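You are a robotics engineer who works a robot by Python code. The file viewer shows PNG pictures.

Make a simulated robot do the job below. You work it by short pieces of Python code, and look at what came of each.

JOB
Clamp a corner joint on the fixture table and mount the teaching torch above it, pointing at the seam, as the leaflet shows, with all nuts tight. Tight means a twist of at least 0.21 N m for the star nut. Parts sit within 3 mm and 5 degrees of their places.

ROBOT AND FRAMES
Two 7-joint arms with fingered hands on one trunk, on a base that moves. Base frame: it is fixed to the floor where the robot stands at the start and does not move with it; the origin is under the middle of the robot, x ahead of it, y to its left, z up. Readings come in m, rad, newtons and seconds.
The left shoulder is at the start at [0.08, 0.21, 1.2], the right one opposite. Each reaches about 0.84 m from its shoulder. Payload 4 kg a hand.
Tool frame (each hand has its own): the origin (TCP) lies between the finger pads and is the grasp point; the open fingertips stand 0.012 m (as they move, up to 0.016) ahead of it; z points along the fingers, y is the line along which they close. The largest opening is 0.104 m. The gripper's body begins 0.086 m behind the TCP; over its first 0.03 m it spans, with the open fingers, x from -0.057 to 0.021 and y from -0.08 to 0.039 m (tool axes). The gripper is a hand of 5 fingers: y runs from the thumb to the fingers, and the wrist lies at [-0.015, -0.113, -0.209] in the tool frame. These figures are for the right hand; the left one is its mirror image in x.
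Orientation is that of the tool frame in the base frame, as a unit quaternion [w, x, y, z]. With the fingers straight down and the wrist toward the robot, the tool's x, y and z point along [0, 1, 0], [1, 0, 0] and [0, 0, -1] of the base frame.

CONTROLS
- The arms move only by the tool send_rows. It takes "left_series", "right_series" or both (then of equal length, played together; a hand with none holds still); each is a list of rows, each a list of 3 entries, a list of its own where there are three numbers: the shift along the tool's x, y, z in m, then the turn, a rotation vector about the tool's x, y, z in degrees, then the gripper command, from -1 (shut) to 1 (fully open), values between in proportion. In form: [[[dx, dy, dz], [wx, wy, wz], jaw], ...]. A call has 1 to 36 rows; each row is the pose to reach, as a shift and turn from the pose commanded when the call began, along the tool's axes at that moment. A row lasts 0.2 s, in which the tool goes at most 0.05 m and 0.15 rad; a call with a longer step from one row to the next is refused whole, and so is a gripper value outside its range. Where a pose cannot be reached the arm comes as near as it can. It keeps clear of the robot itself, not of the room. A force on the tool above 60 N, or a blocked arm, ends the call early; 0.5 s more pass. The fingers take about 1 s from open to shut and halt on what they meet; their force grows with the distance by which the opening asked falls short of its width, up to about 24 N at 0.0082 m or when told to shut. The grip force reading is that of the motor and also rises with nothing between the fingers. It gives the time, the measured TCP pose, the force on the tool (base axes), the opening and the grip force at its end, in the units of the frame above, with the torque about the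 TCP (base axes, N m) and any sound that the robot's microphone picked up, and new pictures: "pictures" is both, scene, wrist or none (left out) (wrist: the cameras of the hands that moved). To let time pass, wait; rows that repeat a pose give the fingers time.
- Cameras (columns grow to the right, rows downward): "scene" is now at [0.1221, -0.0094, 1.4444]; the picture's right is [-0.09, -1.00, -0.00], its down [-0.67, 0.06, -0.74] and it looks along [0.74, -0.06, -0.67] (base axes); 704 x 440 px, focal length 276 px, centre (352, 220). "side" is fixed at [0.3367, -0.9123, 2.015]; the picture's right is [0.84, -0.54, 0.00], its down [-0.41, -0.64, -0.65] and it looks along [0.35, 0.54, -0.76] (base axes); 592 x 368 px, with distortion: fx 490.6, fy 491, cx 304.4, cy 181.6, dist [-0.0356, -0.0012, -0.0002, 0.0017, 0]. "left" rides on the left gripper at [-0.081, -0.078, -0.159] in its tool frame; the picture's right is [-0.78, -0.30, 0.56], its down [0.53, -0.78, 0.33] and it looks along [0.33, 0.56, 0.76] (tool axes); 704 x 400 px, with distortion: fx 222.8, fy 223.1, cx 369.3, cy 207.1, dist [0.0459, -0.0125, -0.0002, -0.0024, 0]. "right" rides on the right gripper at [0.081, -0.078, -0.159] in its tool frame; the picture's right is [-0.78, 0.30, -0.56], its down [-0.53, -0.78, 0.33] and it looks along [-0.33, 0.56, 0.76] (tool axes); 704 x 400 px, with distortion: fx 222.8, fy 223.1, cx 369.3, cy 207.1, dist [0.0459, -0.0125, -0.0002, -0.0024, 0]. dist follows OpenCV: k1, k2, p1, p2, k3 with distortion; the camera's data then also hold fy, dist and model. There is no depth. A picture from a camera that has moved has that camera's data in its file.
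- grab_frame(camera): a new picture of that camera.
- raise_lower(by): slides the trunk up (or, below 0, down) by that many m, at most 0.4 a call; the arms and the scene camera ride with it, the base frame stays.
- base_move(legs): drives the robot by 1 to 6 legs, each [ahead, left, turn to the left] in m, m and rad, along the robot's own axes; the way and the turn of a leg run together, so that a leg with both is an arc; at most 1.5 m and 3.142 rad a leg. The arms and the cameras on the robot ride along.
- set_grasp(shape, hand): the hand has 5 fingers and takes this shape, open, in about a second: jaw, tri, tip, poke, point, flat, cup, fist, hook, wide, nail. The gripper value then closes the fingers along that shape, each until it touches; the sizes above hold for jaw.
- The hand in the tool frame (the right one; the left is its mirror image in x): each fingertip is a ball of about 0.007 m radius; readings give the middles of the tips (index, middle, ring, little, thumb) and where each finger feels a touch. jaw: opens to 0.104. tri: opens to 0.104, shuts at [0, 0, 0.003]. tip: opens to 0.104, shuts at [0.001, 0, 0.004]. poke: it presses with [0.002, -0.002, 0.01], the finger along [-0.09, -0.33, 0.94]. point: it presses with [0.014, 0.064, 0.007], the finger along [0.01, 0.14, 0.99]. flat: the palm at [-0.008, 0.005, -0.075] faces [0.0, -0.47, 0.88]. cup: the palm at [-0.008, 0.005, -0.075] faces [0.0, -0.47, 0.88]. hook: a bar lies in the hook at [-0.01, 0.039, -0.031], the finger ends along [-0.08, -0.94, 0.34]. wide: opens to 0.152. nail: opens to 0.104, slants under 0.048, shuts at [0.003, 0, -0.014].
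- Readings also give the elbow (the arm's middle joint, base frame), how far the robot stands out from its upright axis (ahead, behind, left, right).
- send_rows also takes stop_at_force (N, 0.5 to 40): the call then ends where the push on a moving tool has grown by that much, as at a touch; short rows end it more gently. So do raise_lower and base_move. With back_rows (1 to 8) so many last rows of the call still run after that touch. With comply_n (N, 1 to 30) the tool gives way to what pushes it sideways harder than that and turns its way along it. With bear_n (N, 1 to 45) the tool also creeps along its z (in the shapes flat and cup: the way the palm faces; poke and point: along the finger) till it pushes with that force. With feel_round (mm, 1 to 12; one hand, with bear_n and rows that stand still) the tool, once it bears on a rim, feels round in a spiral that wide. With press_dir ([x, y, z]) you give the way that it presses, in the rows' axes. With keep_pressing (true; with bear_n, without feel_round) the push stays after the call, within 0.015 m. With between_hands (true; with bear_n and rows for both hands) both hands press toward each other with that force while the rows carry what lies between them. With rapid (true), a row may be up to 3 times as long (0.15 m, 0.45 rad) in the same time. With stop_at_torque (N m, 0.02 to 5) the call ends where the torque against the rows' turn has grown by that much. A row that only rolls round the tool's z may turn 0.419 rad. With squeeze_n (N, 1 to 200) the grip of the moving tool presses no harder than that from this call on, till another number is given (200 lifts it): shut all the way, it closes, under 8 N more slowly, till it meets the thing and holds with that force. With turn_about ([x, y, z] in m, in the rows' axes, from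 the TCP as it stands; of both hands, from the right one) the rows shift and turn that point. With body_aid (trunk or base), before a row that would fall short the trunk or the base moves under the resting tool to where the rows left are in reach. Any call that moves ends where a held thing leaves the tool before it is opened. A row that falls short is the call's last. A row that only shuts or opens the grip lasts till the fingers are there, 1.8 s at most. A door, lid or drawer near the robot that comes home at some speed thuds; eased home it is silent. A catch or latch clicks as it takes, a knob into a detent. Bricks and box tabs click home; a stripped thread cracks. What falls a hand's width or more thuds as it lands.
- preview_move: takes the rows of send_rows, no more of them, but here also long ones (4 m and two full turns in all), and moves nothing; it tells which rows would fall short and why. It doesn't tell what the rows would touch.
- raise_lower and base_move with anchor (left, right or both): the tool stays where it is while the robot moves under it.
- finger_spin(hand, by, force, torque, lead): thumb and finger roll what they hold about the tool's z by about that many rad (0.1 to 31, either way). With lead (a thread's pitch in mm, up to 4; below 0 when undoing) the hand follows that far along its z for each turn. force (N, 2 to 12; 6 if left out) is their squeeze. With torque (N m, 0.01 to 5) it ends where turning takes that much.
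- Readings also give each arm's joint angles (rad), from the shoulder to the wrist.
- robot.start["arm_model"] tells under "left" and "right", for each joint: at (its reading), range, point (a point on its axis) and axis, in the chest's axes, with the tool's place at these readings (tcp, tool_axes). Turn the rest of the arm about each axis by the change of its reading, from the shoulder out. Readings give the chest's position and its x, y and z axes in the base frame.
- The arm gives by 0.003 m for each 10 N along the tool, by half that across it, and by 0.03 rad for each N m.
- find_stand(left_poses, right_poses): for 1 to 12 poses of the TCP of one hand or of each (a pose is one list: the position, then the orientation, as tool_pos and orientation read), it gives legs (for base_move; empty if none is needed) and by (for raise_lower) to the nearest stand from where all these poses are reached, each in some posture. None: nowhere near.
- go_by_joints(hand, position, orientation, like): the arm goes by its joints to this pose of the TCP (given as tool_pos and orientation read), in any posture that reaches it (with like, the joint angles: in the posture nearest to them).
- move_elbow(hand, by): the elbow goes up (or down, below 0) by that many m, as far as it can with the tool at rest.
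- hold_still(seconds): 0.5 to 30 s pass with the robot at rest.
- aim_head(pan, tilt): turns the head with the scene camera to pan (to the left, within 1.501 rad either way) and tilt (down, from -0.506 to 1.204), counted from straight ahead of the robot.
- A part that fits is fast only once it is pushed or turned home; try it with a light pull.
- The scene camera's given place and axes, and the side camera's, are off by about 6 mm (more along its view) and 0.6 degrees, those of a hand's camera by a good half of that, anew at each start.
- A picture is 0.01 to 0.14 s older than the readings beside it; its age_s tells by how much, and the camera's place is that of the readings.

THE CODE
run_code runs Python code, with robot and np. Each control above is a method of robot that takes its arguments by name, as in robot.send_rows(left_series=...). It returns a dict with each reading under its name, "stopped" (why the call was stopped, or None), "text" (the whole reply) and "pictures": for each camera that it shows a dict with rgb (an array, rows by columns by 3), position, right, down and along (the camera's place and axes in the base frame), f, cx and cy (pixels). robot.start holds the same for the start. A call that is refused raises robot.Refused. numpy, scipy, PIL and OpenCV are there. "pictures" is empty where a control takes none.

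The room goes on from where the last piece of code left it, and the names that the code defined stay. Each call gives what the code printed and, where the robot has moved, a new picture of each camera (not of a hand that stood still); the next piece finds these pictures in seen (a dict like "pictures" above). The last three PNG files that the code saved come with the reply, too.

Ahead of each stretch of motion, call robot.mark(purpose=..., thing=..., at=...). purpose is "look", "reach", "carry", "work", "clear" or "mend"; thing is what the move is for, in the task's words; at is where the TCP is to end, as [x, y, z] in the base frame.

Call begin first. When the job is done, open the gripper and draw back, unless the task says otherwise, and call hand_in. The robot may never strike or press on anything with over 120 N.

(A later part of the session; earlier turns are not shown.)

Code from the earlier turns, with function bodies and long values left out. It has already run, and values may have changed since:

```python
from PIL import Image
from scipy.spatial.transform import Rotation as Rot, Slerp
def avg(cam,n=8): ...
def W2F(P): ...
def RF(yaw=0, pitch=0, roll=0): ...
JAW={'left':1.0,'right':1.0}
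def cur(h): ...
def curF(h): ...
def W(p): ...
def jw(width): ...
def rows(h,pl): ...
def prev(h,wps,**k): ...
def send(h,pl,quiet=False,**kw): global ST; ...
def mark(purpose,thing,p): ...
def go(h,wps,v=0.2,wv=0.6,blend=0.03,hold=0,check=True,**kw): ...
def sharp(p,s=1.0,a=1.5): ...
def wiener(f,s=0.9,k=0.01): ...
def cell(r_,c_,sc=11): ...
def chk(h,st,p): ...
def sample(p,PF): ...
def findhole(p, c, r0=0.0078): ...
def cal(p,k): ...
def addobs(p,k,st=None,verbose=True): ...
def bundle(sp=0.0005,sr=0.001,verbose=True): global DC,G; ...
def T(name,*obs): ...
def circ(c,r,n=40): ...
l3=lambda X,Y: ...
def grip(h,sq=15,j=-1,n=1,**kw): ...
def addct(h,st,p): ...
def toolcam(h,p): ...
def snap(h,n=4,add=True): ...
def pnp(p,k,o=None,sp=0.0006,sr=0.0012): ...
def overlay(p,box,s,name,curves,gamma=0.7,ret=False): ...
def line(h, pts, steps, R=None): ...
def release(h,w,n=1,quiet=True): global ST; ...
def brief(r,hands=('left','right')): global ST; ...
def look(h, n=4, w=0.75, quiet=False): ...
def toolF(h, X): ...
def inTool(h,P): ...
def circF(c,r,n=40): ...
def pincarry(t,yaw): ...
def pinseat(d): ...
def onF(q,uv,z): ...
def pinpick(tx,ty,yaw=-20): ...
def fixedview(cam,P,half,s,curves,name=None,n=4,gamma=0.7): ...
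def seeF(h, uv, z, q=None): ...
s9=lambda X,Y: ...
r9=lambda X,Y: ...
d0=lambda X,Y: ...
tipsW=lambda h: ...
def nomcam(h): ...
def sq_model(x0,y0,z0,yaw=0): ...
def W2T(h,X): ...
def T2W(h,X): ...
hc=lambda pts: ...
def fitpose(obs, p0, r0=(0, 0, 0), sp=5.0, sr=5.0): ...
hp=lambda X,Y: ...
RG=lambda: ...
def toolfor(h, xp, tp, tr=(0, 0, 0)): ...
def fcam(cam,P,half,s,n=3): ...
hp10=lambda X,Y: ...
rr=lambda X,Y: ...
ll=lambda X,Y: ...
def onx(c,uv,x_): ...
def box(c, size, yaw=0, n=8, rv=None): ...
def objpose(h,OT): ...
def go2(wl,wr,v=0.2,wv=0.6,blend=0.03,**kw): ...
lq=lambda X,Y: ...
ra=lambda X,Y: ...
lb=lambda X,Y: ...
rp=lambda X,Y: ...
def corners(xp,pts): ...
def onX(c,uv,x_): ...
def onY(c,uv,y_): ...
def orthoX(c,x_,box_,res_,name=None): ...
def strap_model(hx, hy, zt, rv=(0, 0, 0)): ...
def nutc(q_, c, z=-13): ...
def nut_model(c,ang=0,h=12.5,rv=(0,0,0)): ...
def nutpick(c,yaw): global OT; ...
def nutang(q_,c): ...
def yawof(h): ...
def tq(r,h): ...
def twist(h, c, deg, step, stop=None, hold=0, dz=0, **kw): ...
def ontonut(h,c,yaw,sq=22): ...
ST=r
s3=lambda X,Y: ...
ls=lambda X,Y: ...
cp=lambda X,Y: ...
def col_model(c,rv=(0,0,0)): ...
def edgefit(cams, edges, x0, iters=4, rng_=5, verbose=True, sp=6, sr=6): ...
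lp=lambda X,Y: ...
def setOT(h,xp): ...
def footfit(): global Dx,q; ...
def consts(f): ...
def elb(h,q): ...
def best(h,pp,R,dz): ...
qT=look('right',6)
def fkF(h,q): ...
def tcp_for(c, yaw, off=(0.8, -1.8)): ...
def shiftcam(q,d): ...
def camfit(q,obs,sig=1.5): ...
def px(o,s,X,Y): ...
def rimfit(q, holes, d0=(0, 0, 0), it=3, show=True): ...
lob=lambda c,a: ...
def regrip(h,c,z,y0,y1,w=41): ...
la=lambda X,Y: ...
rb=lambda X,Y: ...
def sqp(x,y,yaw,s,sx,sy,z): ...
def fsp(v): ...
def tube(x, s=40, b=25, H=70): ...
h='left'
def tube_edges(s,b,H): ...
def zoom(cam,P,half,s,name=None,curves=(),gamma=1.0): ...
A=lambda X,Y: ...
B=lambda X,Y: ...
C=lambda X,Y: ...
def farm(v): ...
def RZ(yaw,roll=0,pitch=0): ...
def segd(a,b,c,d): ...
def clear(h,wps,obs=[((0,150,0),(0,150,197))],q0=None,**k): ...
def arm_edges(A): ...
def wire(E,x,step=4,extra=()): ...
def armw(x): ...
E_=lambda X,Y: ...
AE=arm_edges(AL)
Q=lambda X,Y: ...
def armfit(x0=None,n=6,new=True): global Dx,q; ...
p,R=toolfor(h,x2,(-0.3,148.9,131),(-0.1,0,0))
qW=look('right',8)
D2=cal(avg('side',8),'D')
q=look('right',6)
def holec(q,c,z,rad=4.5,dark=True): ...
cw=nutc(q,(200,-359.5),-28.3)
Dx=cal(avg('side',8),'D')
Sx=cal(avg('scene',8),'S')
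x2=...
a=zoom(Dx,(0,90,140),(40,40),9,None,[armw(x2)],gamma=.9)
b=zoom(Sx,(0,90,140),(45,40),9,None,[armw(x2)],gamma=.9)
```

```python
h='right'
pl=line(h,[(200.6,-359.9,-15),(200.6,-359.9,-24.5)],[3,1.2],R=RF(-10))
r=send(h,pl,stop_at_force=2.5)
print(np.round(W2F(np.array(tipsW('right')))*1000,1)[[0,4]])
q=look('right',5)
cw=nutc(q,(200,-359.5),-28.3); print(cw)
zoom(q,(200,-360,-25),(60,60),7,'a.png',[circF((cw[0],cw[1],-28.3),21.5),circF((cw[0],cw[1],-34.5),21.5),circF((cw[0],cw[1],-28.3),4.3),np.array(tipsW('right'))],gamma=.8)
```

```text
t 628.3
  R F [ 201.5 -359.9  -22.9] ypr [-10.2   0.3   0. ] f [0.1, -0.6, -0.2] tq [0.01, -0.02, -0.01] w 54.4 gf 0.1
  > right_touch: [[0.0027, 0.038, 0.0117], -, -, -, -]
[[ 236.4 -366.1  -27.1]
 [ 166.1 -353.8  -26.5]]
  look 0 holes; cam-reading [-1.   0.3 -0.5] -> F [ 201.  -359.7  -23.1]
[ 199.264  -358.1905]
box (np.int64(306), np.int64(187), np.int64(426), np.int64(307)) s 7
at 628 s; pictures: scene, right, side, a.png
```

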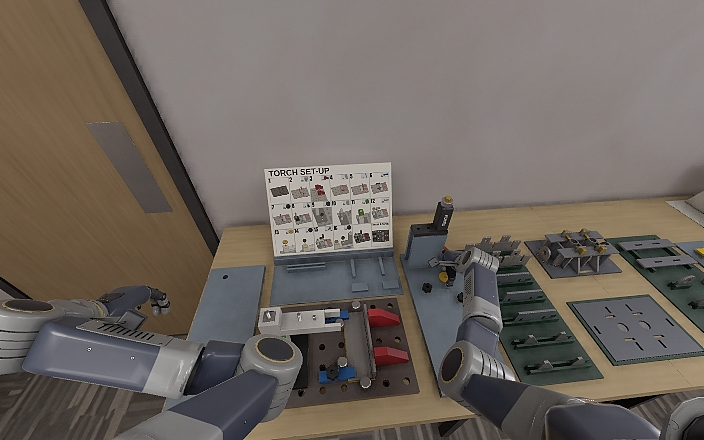

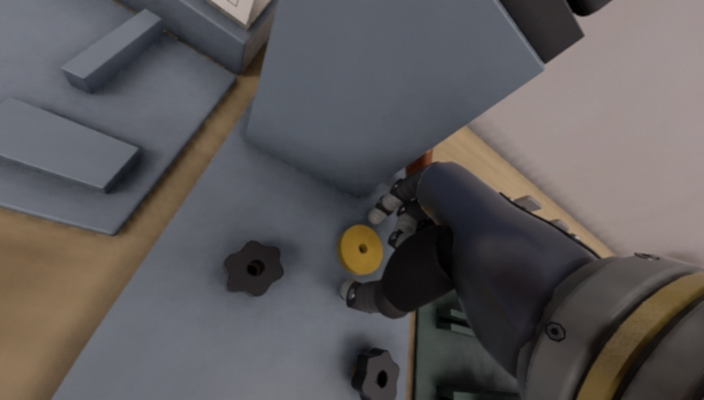

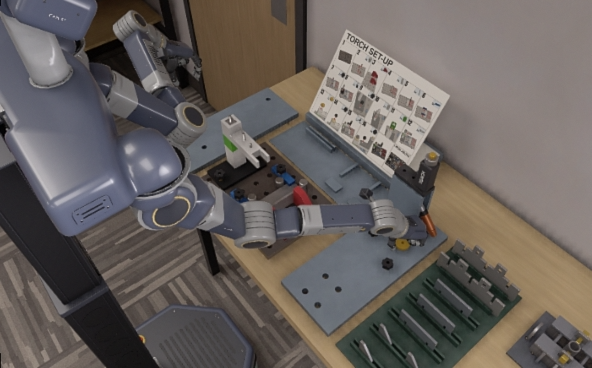

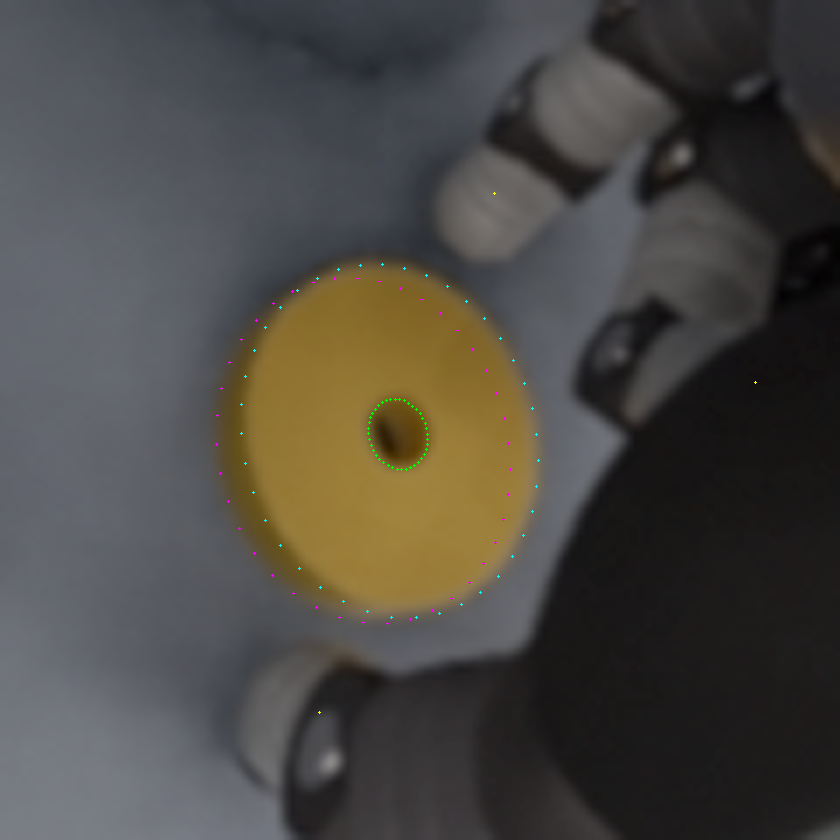

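```python
grip(h,12)
mark('carry','yellow washer',(1,151,190))
c=curF(h)
r=send(h,line(h,[c+[0,0,16],c+[-8,0,50]],[8,17]))
q=look('right',6)
c=curF(h); zt=c[2]-5.2
cw=nutc(q,(c[0]-1.5,c[1]+1),zt); print(cw,c)
zoom(q,c,(50,50),8,'a.png',[circF((cw[0],cw[1],zt),21.5),circF((cw[0],cw[1],zt-6),21.5),circF((cw[0],cw[1],zt),4.3),np.array(tipsW('right'))],gamma=.8)
```

```text
t 629.6
  R F [ 201.1 -359.9  -23. ] ypr [-10.2   0.2   0. ] f [1.2, 0.2, 0.9] tq [-0.01, 0.01, 0.02] w 36.8 gf 12.2
  > right_touch: [[0.0, 0.0202, 0.0035], -, -, -, [-0.0002, -0.0208, 0.0041]]
  tips [[0.0, 24.3, 4.2], [-7.6, -2.8, -50.7], [-0.4, -25.1, 3.3]]
t 631.0
  R F [ 193.6 -360.9   27.2] ypr [-10.2   0.3   0. ] f [-0.5, 0.3, -1.6] tq [-0.01, 0.02, -0.01] w 27.4 gf 11.8
  > right_touch: [[0.0009, 0.0139, 0.0036], -, -, -, [-0.0041, -0.0263, 0.0107]]
  look 0 holes; cam-reading [-0.1 -0.6 -0.4] -> F [ 193.5 -361.2   27. ]
[ 186.4847 -359.3504] [ 193.5215 -361.1849   27.0082]
box (np.int64(316), np.int64(196), np.int64(416), np.int64(296)) s 8
at 631 s; pictures: scene, right, side, a.png
```

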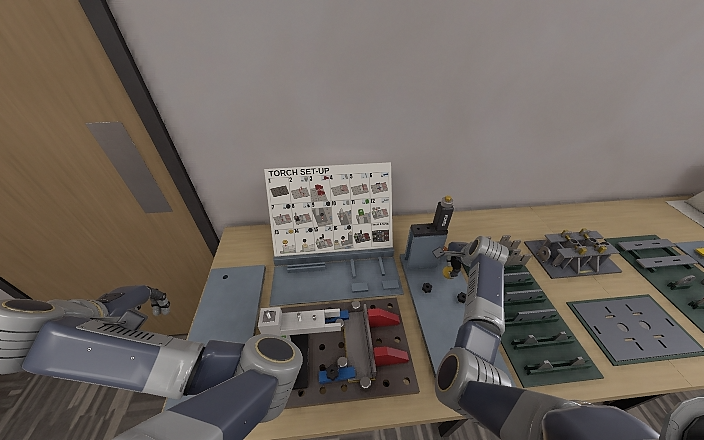

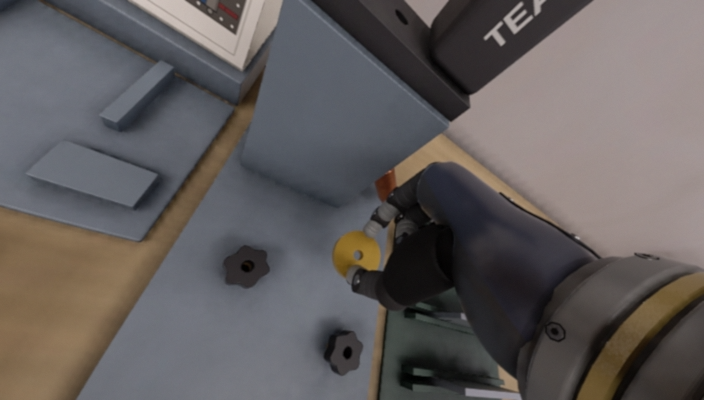

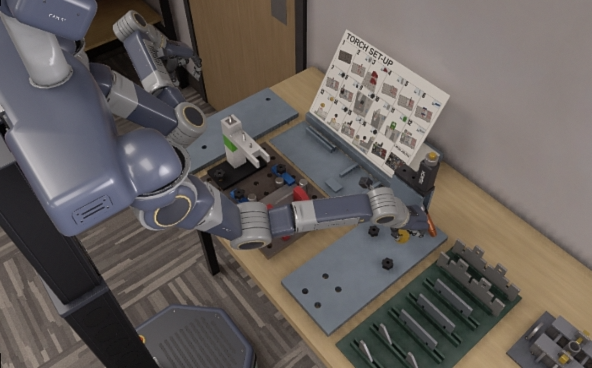

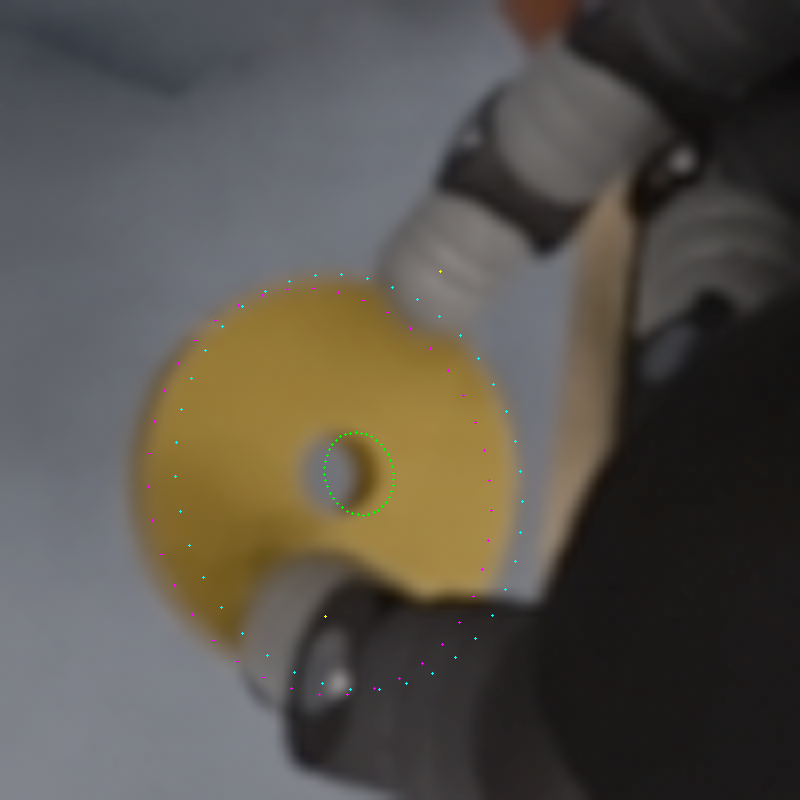

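```python
Dx=cal(avg('side',8),'D'); Sx=cal(avg('scene',8),'S')
a=zoom(Dx,c,(22,22),16,None,[np.array(tipsW('right'))[[0,4]]],gamma=.8); b=zoom(Sx,c,(22,22),16,None,[np.array(tipsW('right'))[[0,4]]],gamma=.8)
Image.fromarray(np.hstack([a,b])).save('b.png')
print(ST['right_fingertips'], ST['t'])
```

```text
box (np.int64(382), np.int64(210), np.int64(426), np.int64(254)) s 16
box (np.int64(428), np.int64(246), np.int64(472), np.int64(290)) s 16
[[0.0002, 0.0181, 0.0038], [-0.0075, -0.0019, -0.0584], [-0.0249, -0.0034, -0.0663], [-0.0379, -0.0068, -0.0698], [0.0, -0.0232, 0.0029]] 631.0
at 631 s; pictures: b.png
```

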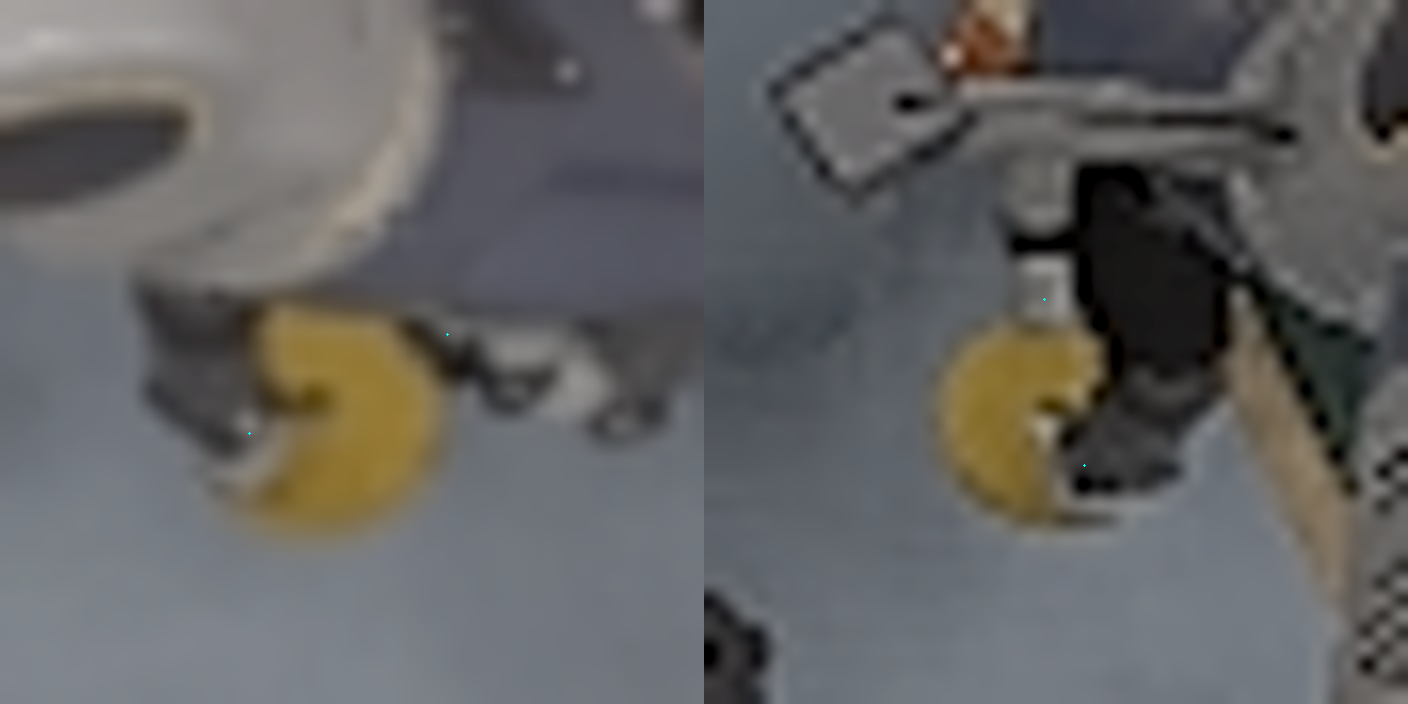

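```python
mark('mend','yellow washer',(200,-360,-14))
r=send(h,line(h,[(200,-360,0),(201,-360,-8)],[7,3]))
r=send(h,line(h,[(201,-360,-16)],[1.5]),stop_at_force=2.5)
q=look('right',4)
zoom(q,curF(h),(50,50),8,'a.png',[np.array(tipsW('right'))],gamma=.8)
```

```text
t 632.6
  R F [ 200.4 -360.7   -8.3] ypr [-10.2   0.2   0. ] f [0.1, -0.9, -0.8] tq [0.01, -0.05, 0.02] w 27.1 gf 11.9
  > right_touch: [[0.0011, 0.0149, 0.0035], -, -, -, [-0.0011, -0.0256, 0.0126]]
t 634.1
  R F [ 201.1 -359.7  -14.9] ypr [-10.2   0.2   0. ] f [1.2, -0.1, -0.9] tq [0.02, -0.01, 0.0] w 27.2 gf 11.8
  > right_touch: [[0.0007, 0.0142, 0.0038], -, -, -, [-0.0021, -0.0259, 0.0107]]
  look 0 holes; cam-reading [ 0.8 -0.7 -0.7] -> F [ 201.4 -360.1  -15.2]
box (np.int64(316), np.int64(196), np.int64(416), np.int64(296)) s 8
at 634 s; pictures: scene, right, side, a.png
```

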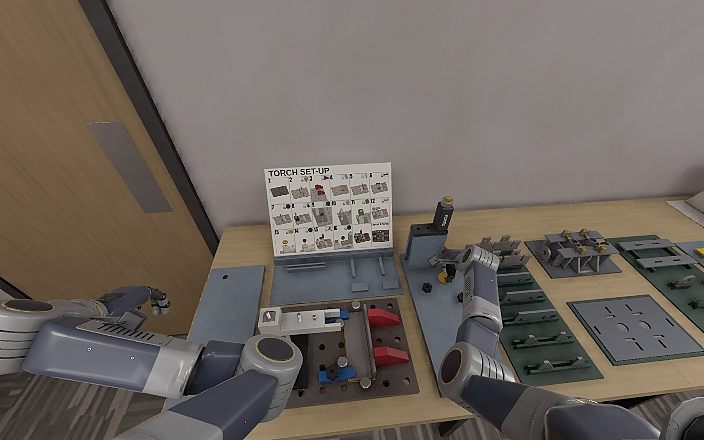

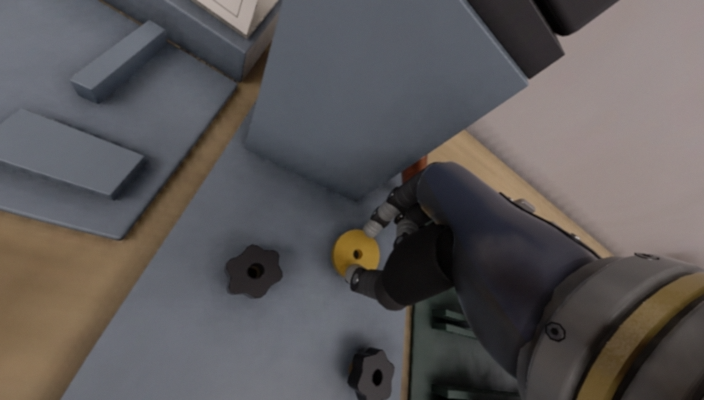

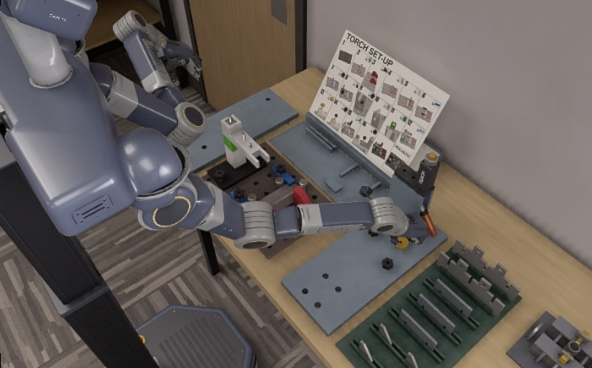

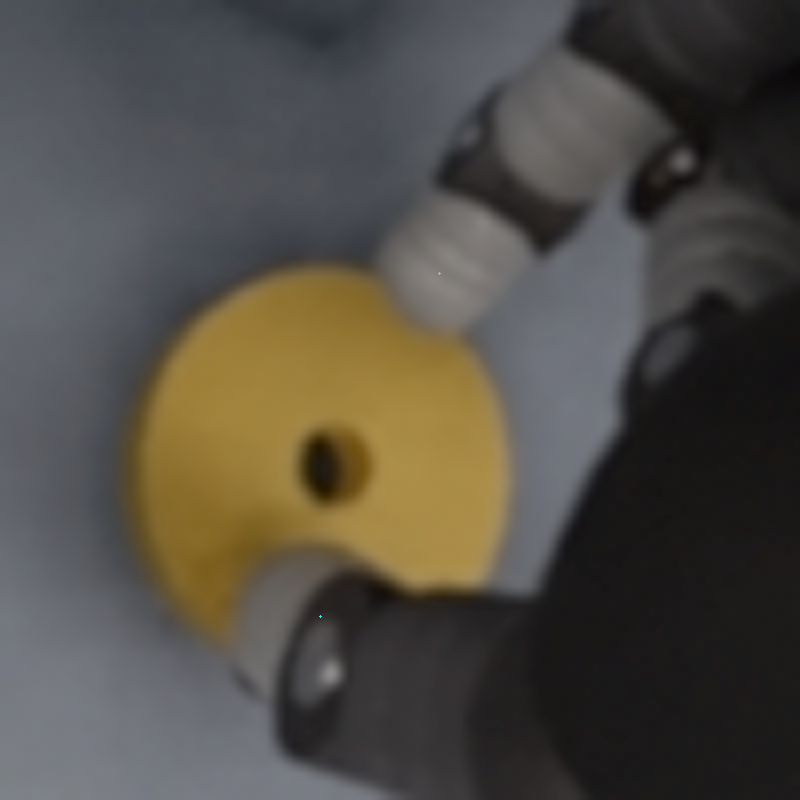

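```python
r=send(h,line(h,[(201,-360,-19.5)],[1.1]),stop_at_force=2.0)
r=release(h,56,quiet=False)
q=look('right',5)
cw=nutc(q,(198,-359.5),-28.3); print(cw)
zoom(q,(200,-360,-25),(60,60),7,'a.png',[circF((cw[0],cw[1],-28.3),21.5),circF((cw[0],cw[1],-34.5),21.5),circF((cw[0],cw[1],-28.3),4.3),np.array(tipsW('right'))],gamma=.8)
```

```text
t 635.2 STOP: stopped in row 3 (right hand): the force on the tool changed by as much as was asked; the commanded pose now l
  R F [ 200.3 -358.6  -16.4] ypr [-10.2   0.1  -0.1] f [-0.6, 0.2, -0.4] tq [0.04, -0.01, 0.01] w 27.2 gf 12.4
  > right_touch: [[0.001, 0.0143, 0.0037], -, -, -, [-0.0021, -0.0253, 0.0111]]
t 636.8
  R F [ 200.4 -358.7  -16.4] ypr [-10.2   0.2   0. ] f [0.4, -0.9, 0.3] tq [-0.04, -0.05, 0.03] w 56.4 gf 0.1
  look 0 holes; cam-reading [ 0.3 -0.6 -1.8] -> F [ 200.5 -359.   -17.3]
[ 194.1913 -355.371 ]
box (np.int64(303), np.int64(188), np.int64(423), np.int64(308)) s 7
at 637 s; pictures: scene, right, side, a.png
```

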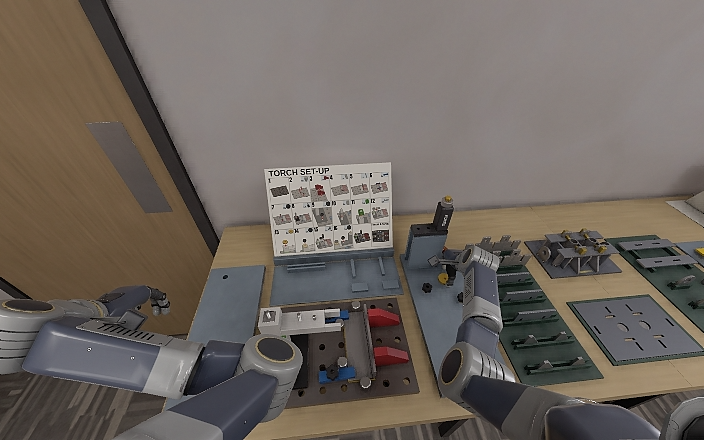

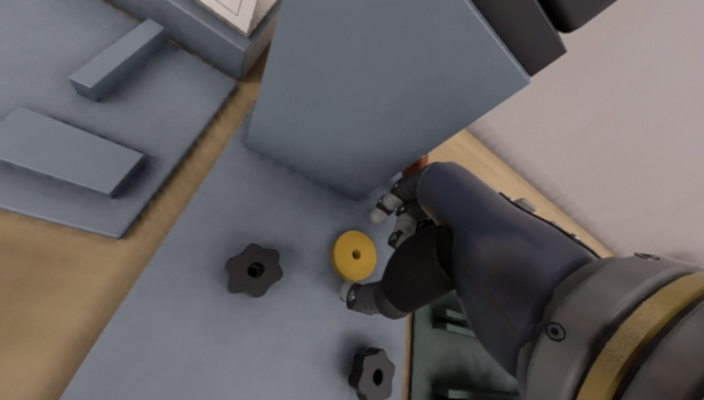

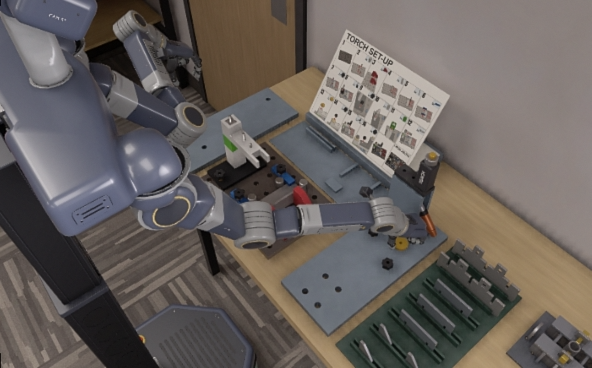

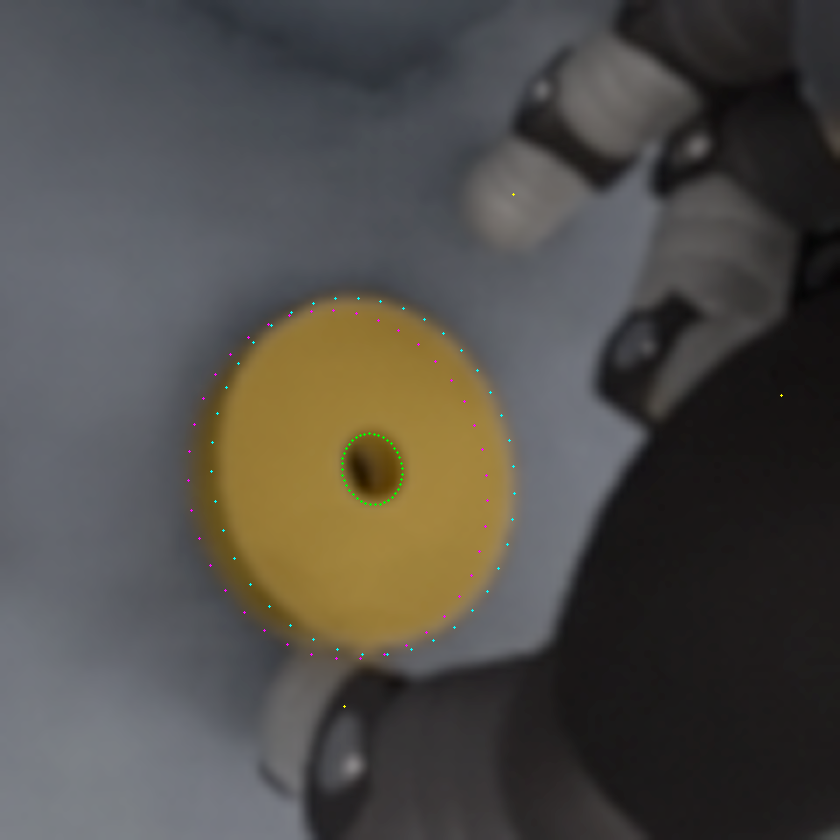

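```python
go(h,[((198,-358,-2),RF(-10),jw(56)),((176,-352,12),RF(-10),jw(56))],v=0.08,blend=0.01)
r=robot.set_grasp(shape='nail',hand='right'); JAW['right']=1; brief(r,('right',))
print(r['right_fingertips'])
go(h,[((182,-353,8),RF(-10),jw(52)),((195.5,-356,-8),RF(-10),jw(51))],v=0.08,blend=0.01,hold=1)
print(ST['right_fingertips'])
q=look('right',5)
cw=nutc(q,(195,-355.5),-28.3); print(cw)
zoom(q,(195,-356,-20),(60,60),7,'a.png',[circF((cw[0],cw[1],-28.3),21.3),circF((cw[0],cw[1],-34.5),21.3),circF((cw[0],cw[1],-28.3),4.3),np.array(tipsW('right'))],gamma=.8)
```

```text
t 638.2
  R F [ 176.5 -352.3   12.2] ypr [-9.6 -0.1 -0.1] f [-0.2, -0.2, 0.2] tq [-0.02, 0.04, -0.02] w 56.4 gf 0.1
t 639.1
  R F [ 176.5 -352.3   12.1] ypr [-9.6 -0.1 -0.1] f [0.1, -0.6, -0.5] tq [-0.01, -0.02, -0.01] w 93.7 gf 0.1
[[0.0001, 0.0566, 0.0022], [-0.0089, -0.0042, -0.0473], [-0.0259, -0.0075, -0.0557], [-0.0375, -0.008, -0.0628], [-0.0002, -0.0594, 0.0008]]
t 641.4
  R F [ 195.6 -356.7   -6.5] ypr [-10.1  -0.1  -0.1] f [0.9, -0.1, -0.2] tq [0.03, -0.01, -0.04] w 50.6 gf 0.0
[[-0.0005, 0.0325, -0.012], [-0.0089, -0.0042, -0.0473], [-0.0259, -0.0075, -0.0557], [-0.0375, -0.008, -0.0628], [0.0003, -0.033, -0.0129]]
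  look 0 holes; cam-reading [-2.6  0.4 -1.2] -> F [ 194.3 -356.4   -7.1]
[ 192.9914 -355.2667]
box (np.int64(299), np.int64(187), np.int64(419), np.int64(307)) s 7
at 641 s; pictures: scene, right, side, a.png
```

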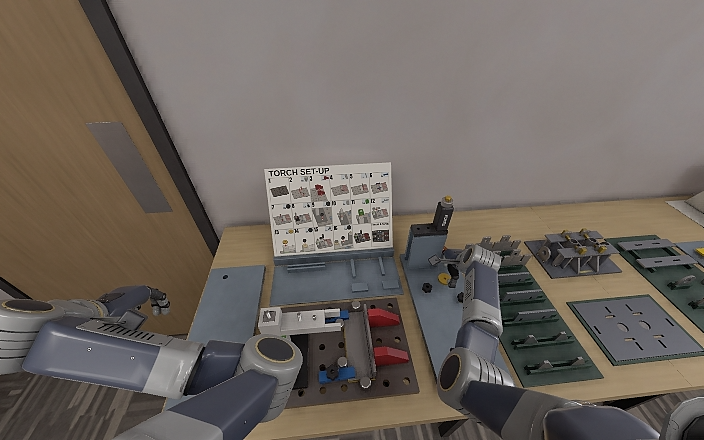

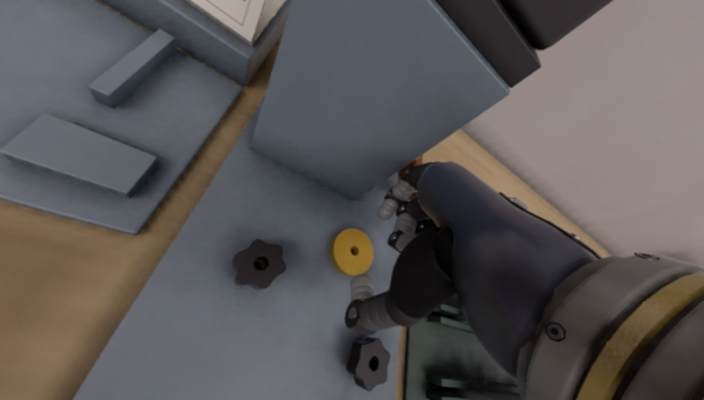

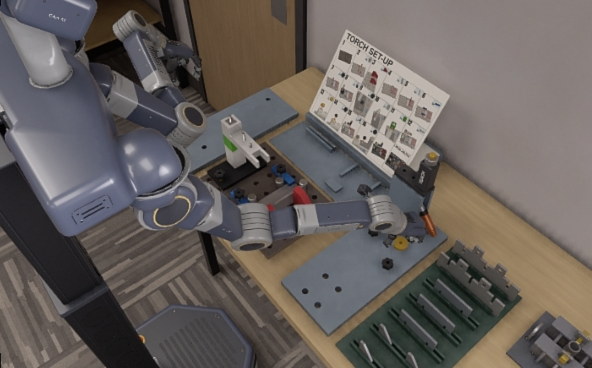

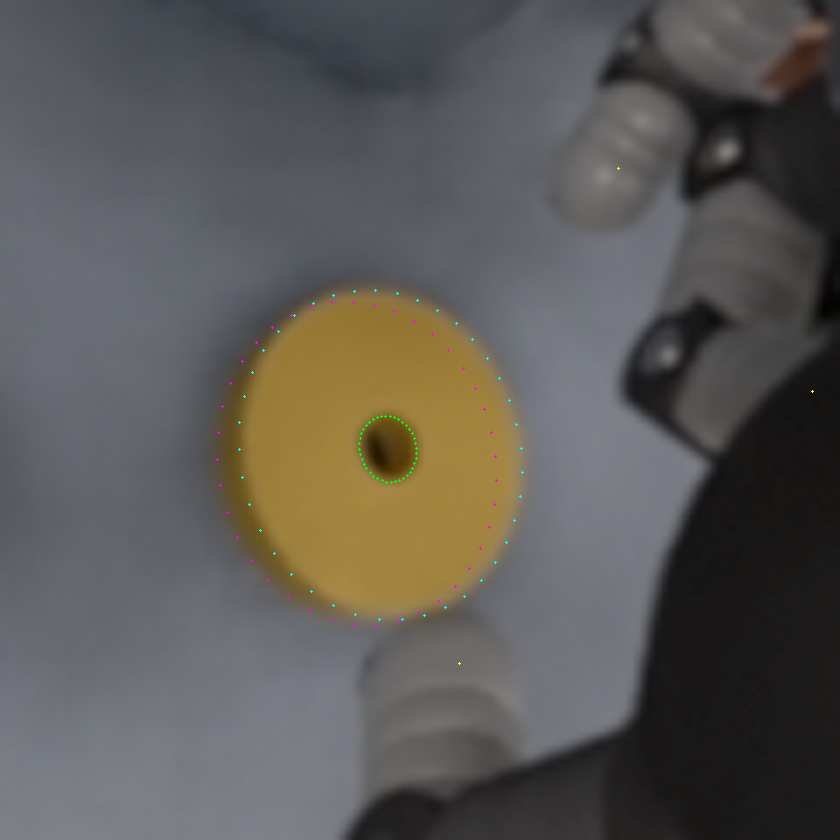

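```python
pl=line(h,[(194.0,-355.6,-30),(194.0,-355.6,-43)],[5,1.5],R=RF(-10))
r=send(h,pl,stop_at_force=3)
print(np.round(W2F(np.array(tipsW('right')))*1000,1)[[0,4]])
q=look('right',4)
zoom(q,(195,-356,-25),(60,60),7,'a.png',[np.array(tipsW('right'))],gamma=.8)
```

```text
t 644.8 STOP: stopped in row 14 (right hand): the force on the tool changed by as much as was asked; the commanded pose now 
  R F [ 195.8 -354.9  -37.5] ypr [-10.1  -0.    0.5] f [-1.0, -0.4, 1.7] tq [0.01, -0.06, 0.0] w 50.8 gf 0.1
  > right_touch: [[0.0044, 0.0296, -0.0031], -, -, -, -]
[[ 227.7 -361.2  -25.5]
 [ 162.9 -348.5  -24.5]]
  look 0 holes; cam-reading [-1.  -0.  -1.9] -> F [ 195.4 -354.8  -38.5]
box (np.int64(318), np.int64(183), np.int64(438), np.int64(303)) s 7
at 645 s; pictures: scene, right, side, a.png
```

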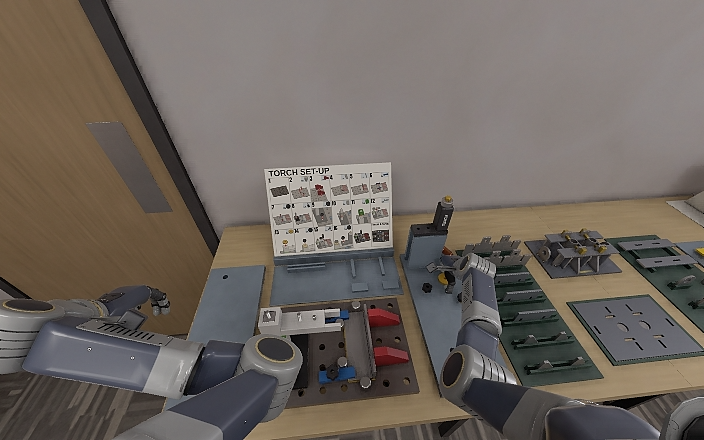

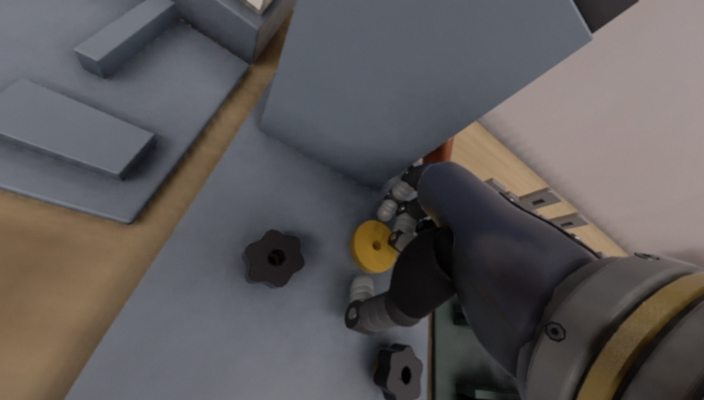

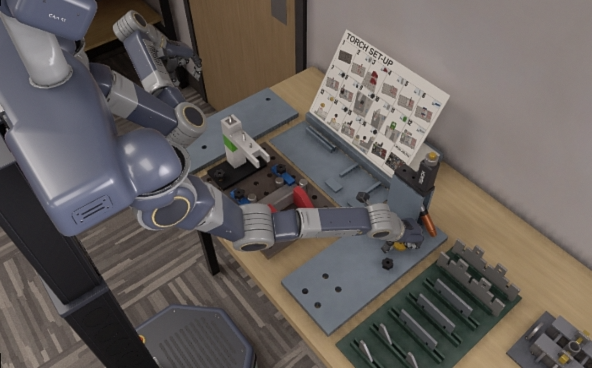

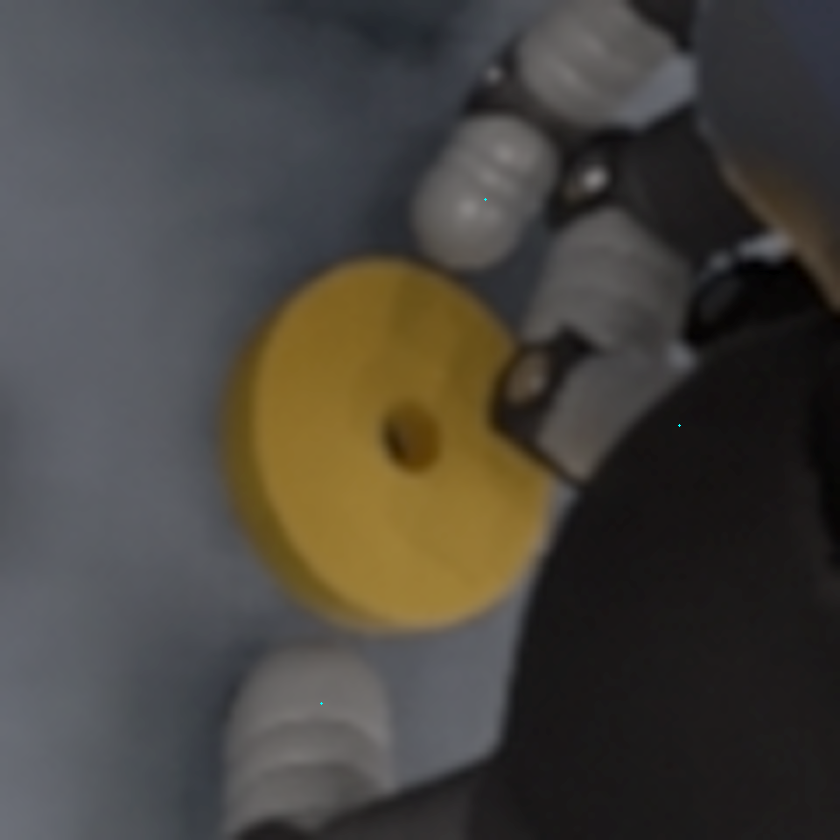

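```python
r=robot.send_rows(right_series=[[[0,0,0],[0,0,0],-1]]*2,squeeze_n=5,bear_n=3); JAW['right']=-1; brief(r,('right',))
print(r['right_fingertips'])
q=look('right',4)
a=zoom(q,curF(h)+[0,0,12],(45,45),7,None,[np.array(tipsW('right'))],gamma=.8)
mark('carry','yellow washer',(1,151,175))
c=curF(h)
r=send(h,line(h,[c+[0,0,12]],[6]))
print(r['right_fingertips'])
q=look('right',4)
b=zoom(q,curF(h)+[0,0,12],(45,45),7,None,[np.array(tipsW('right'))],gamma=.8)
Image.fromarray(np.hstack([a,b])).save('a.png')
```

```text
t 646.5
  R F [ 194.4 -355.6  -39.5] ypr [-10.   -0.2   0.3] f [-1.4, -0.1, 3.3] tq [-0.04, 0.01, 0.0] w 35.5 gf 5.2
  > right_touch: [[0.0021, 0.0197, -0.0131], -, -, -, [-0.0001, -0.0212, -0.0102]]
[[0.0028, 0.0247, -0.0134], [-0.009, -0.0032, -0.0551], [-0.0249, -0.006, -0.0631], [-0.0357, -0.0071, -0.0688], [0.0018, -0.0273, -0.0143]]
  look 0 holes; cam-reading [-0.3  0.9 -0.4] -> F [ 194.3 -355.2  -39.7]
box (np.int64(331), np.int64(198), np.int64(421), np.int64(288)) s 7
t 647.3
  R F [ 195.2 -355.   -28.7] ypr [-10.   -0.2   0.3] f [0.3, -0.1, -1.1] tq [0.01, 0.0, 0.01] w 34.7 gf 5.2
  > right_touch: [[0.0017, 0.0206, -0.0104], -, -, -, [-0.0007, -0.0213, -0.0084]]
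[[0.0028, 0.0247, -0.0134], [-0.0094, -0.0013, -0.057], [-0.0251, -0.0051, -0.0645], [-0.0374, -0.0055, -0.0692], [0.0018, -0.0273, -0.0143]]
  look 0 holes; cam-reading [-1.5  0.1 -0.3] -> F [ 194.5 -354.9  -28.9]
box (np.int64(330), np.int64(197), np.int64(420), np.int64(287)) s 7
at 647 s; pictures: scene, right, side, a.png
```

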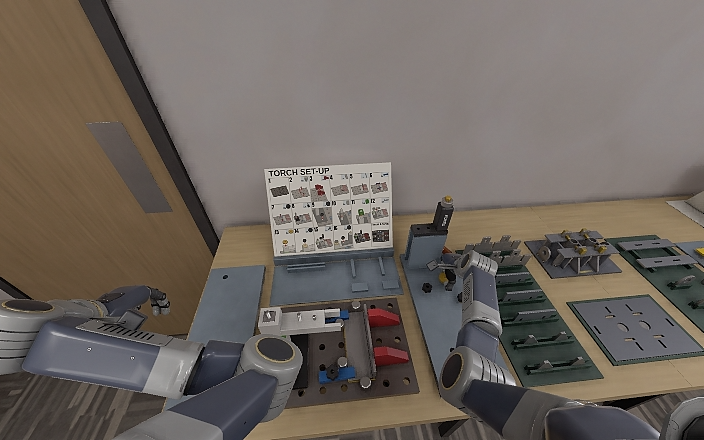

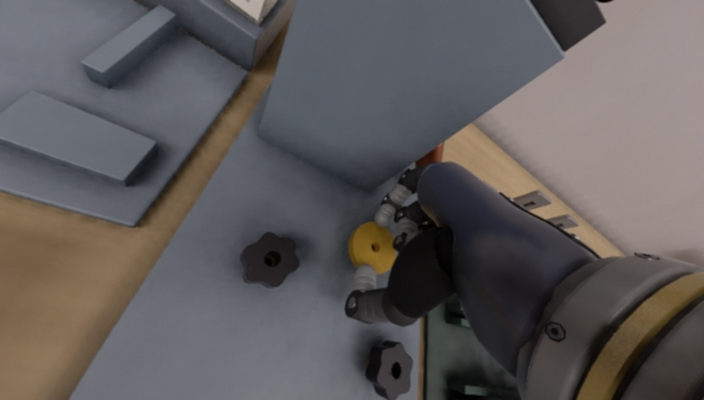

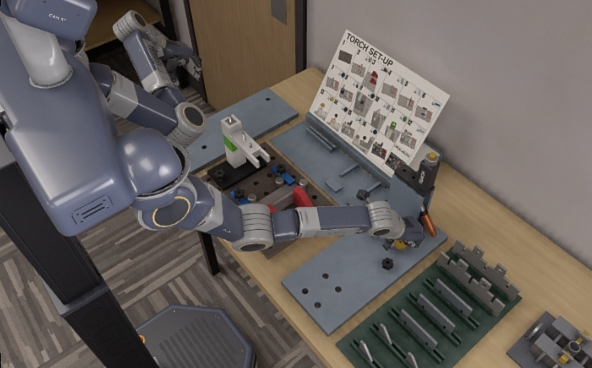

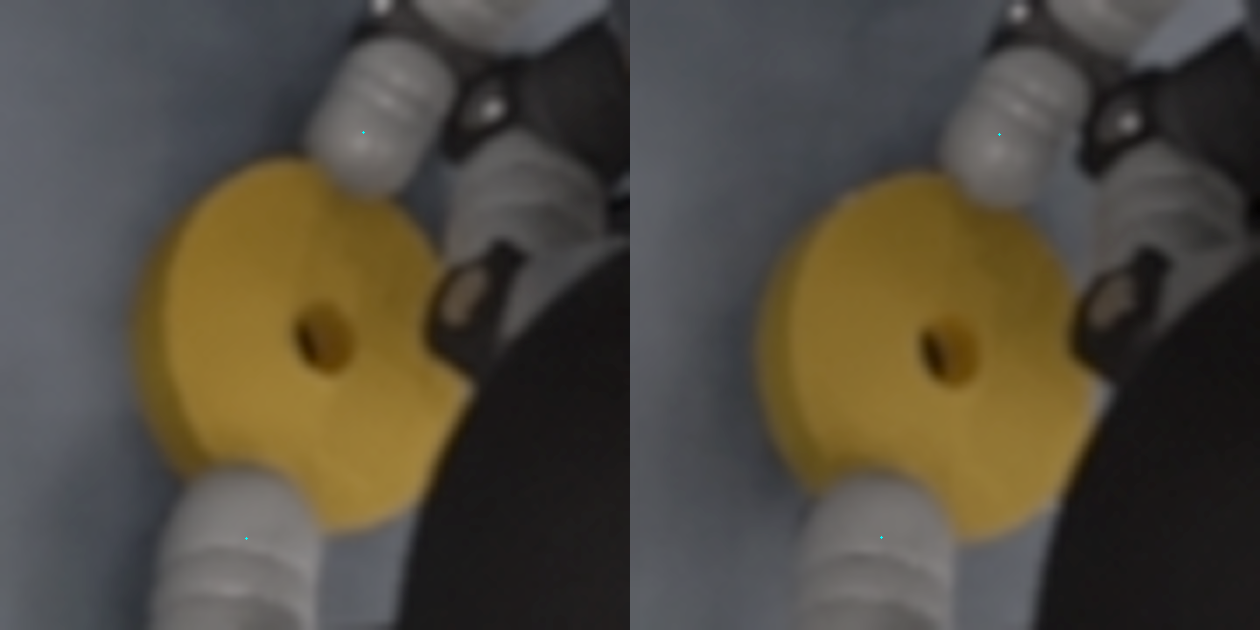

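```python
c=curF(h)
r=go(h,[(c+[-5,2,45],RF(-10),-1),((150,-320,110),RF(-5),-1)],v=0.1,blend=0.02)
mark('clear','left elbow, out of the right arm\'s way',curF('left'))
r=robot.move_elbow(hand='left',by=-0.085); brief(r); print(elb('left',ST['left_joint angles']))
mark('carry','yellow washer',(1,151,175))
wps=[((70,-130,225),RF(15),-1),((2,110,228),RF(35),-1),((1,151,222),RF(35),-1),((1,151,203),RF(35),-1)]
clear(h,wps,v=0.16); prev(h,wps,v=0.16)
```

```text
t 649.8
  R F [ 150.4 -320.5  108.3] ypr [-5.2  0.1  0.1] f [0.0, 0.8, -0.5] tq [-0.02, 0.04, -0.01] w 34.7 gf 5.0
  > right_touch: [[0.0002, 0.0202, -0.0108], -, -, -, [-0.0009, -0.0203, -0.0079]]
t 651.5
  L F [-10.3 371.5 201.4] ypr [-0.2  0.1  0.4] f [0.0, 0.0, -0.4] tq [-0.02, 0.02, -0.01] w 50.9 gf 0.0
  R F [ 150.4 -320.3  108.6] ypr [-5.2  0.1  0.1] f [-0.8, -0.7, -1.1] tq [-0.01, -0.02, 0.0] w 34.7 gf 4.8
  > right_touch: [[0.0016, 0.0193, -0.0114], -, -, -, [-0.0015, -0.0204, -0.0076]]
[array([-267.,  236.,  191.]), array([-127.,  387.,  410.])]
0 [ 148. -314.  112.] elb [-215. -191.  212.] wr [  33. -321.  321.] q6 -1.28 d [403] 0.0
2 [ 130. -272.  138.] elb [-228. -183.  206.] wr [  16. -287.  347.] q6 -1.39 d [398] 0.0
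4 [ 109. -223.  168.] elb [-236. -175.  203.] wr [  -2. -248.  377.] q6 -1.51 d [389] 0.0
6 [  89. -174.  198.] elb [-238. -166.  204.] wr [ -20. -209.  407.] q6 -1.63 d [376] 0.0
8 [  69. -123.  223.] elb [-235. -155.  207.] wr [ -37. -168.  432.] q6 -1.73 d [361] 0.0
10 [ 52. -65. 226.] elb [-242. -145.  206.] wr [ -49. -119.  435.] q6 -1.73 d [340] 0.0
12 [ 35.  -7. 227.] elb [-246. -133.  208.] wr [-61. -69. 436.] q6 -1.72 d [315] 0.0
14 [ 18.  52. 227.] elb [-246. -118.  212.] wr [-72. -18. 436.] q6 -1.7 d [290] 0.0
16 [  4. 111. 227.] elb [-243.  -99.  221.] wr [-81.  35. 436.] q6 -1.66 d [267] 0.0
18 [  1. 148. 208.] elb [-246.  -91.  223.] wr [-83.  71. 417.] q6 -1.57 d [242] 0.0
19 [  1. 151. 203.] elb [-248.  -91.  222.] wr [-83.  74. 412.] q6 -1.55 d [238] 0.0
20 every row is in reach
right fingertips at the last pose, as now bent (base frame): [[0.736, 0.067, 1.121], [0.724, 0.041, 1.164], [0.732, 0.027, 1.171], [0.739, 0.018, 1.176], [0.699, 0.033, 1.122]]
at 652 s; pictures: scene, right, side
```

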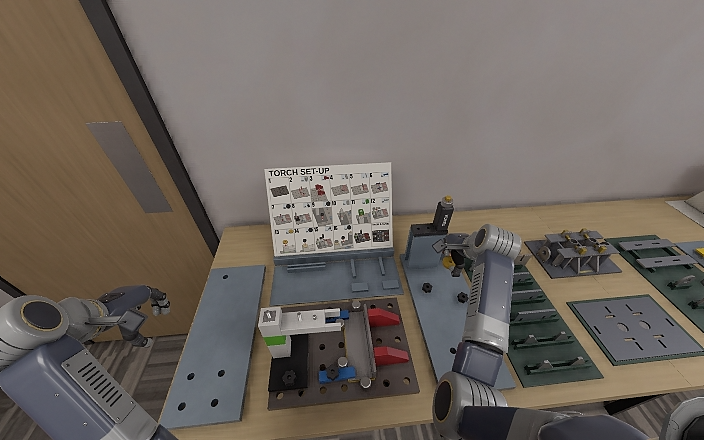

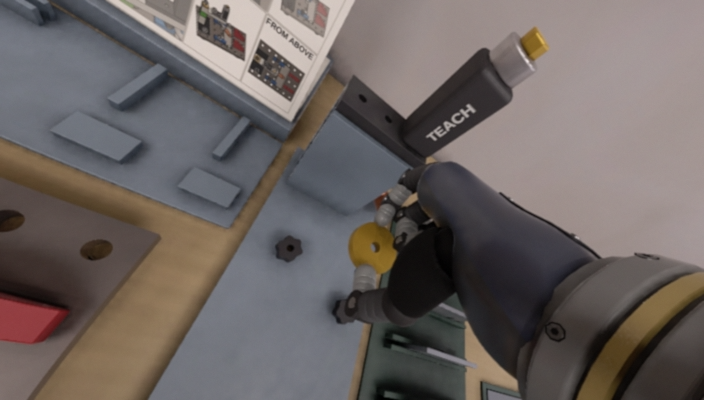

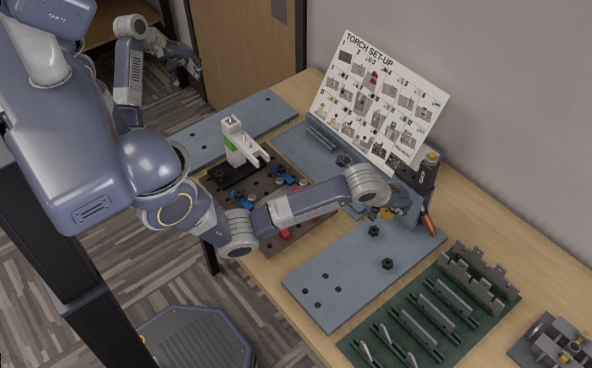

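```python
qT2=look('right',8); S3=cal(avg('scene',8),'S'); D3=cal(avg('side',8),'D')
def disc(x,R0=21.2,r0=4.3,th=6):
    Rm=Rot.from_rotvec(np.radians(x[3:6])).as_matrix(); t=np.linspace(0,2*np.pi,37); P=[]
    for rad,z in ((R0,0),(R0,-th),(r0,0),(r0,-th)): P+=[(rad*np.cos(a),rad*np.sin(a),z) for a in (t if rad>10 else t[::2])]
    return np.array([W(np.array(x[:3])+Rm@np.array(p)) for p in P])
c=curF(h); xw=np.array([c[0]-1,c[1]+1.5,c[2]+9.5,0,0,0])
a=zoom(qT2,c+[0,0,10],(40,40),9,None,[disc(xw)],gamma=.8)
b=zoom(D3,c+[0,0,10],(15,20),18,None,[disc(xw)],gamma=.8)
Image.fromarray(np.hstack([a,b])).save('a.png')
```

```text
look 0 holes; cam-reading [0.2 0.8 0.7] -> F [ 150.6 -319.9  108.9]
box (np.int64(334), np.int64(204), np.int64(414), np.int64(284)) s 9
box (np.int64(371), np.int64(190), np.int64(401), np.int64(230)) s 18
at 652 s; pictures: a.png
```

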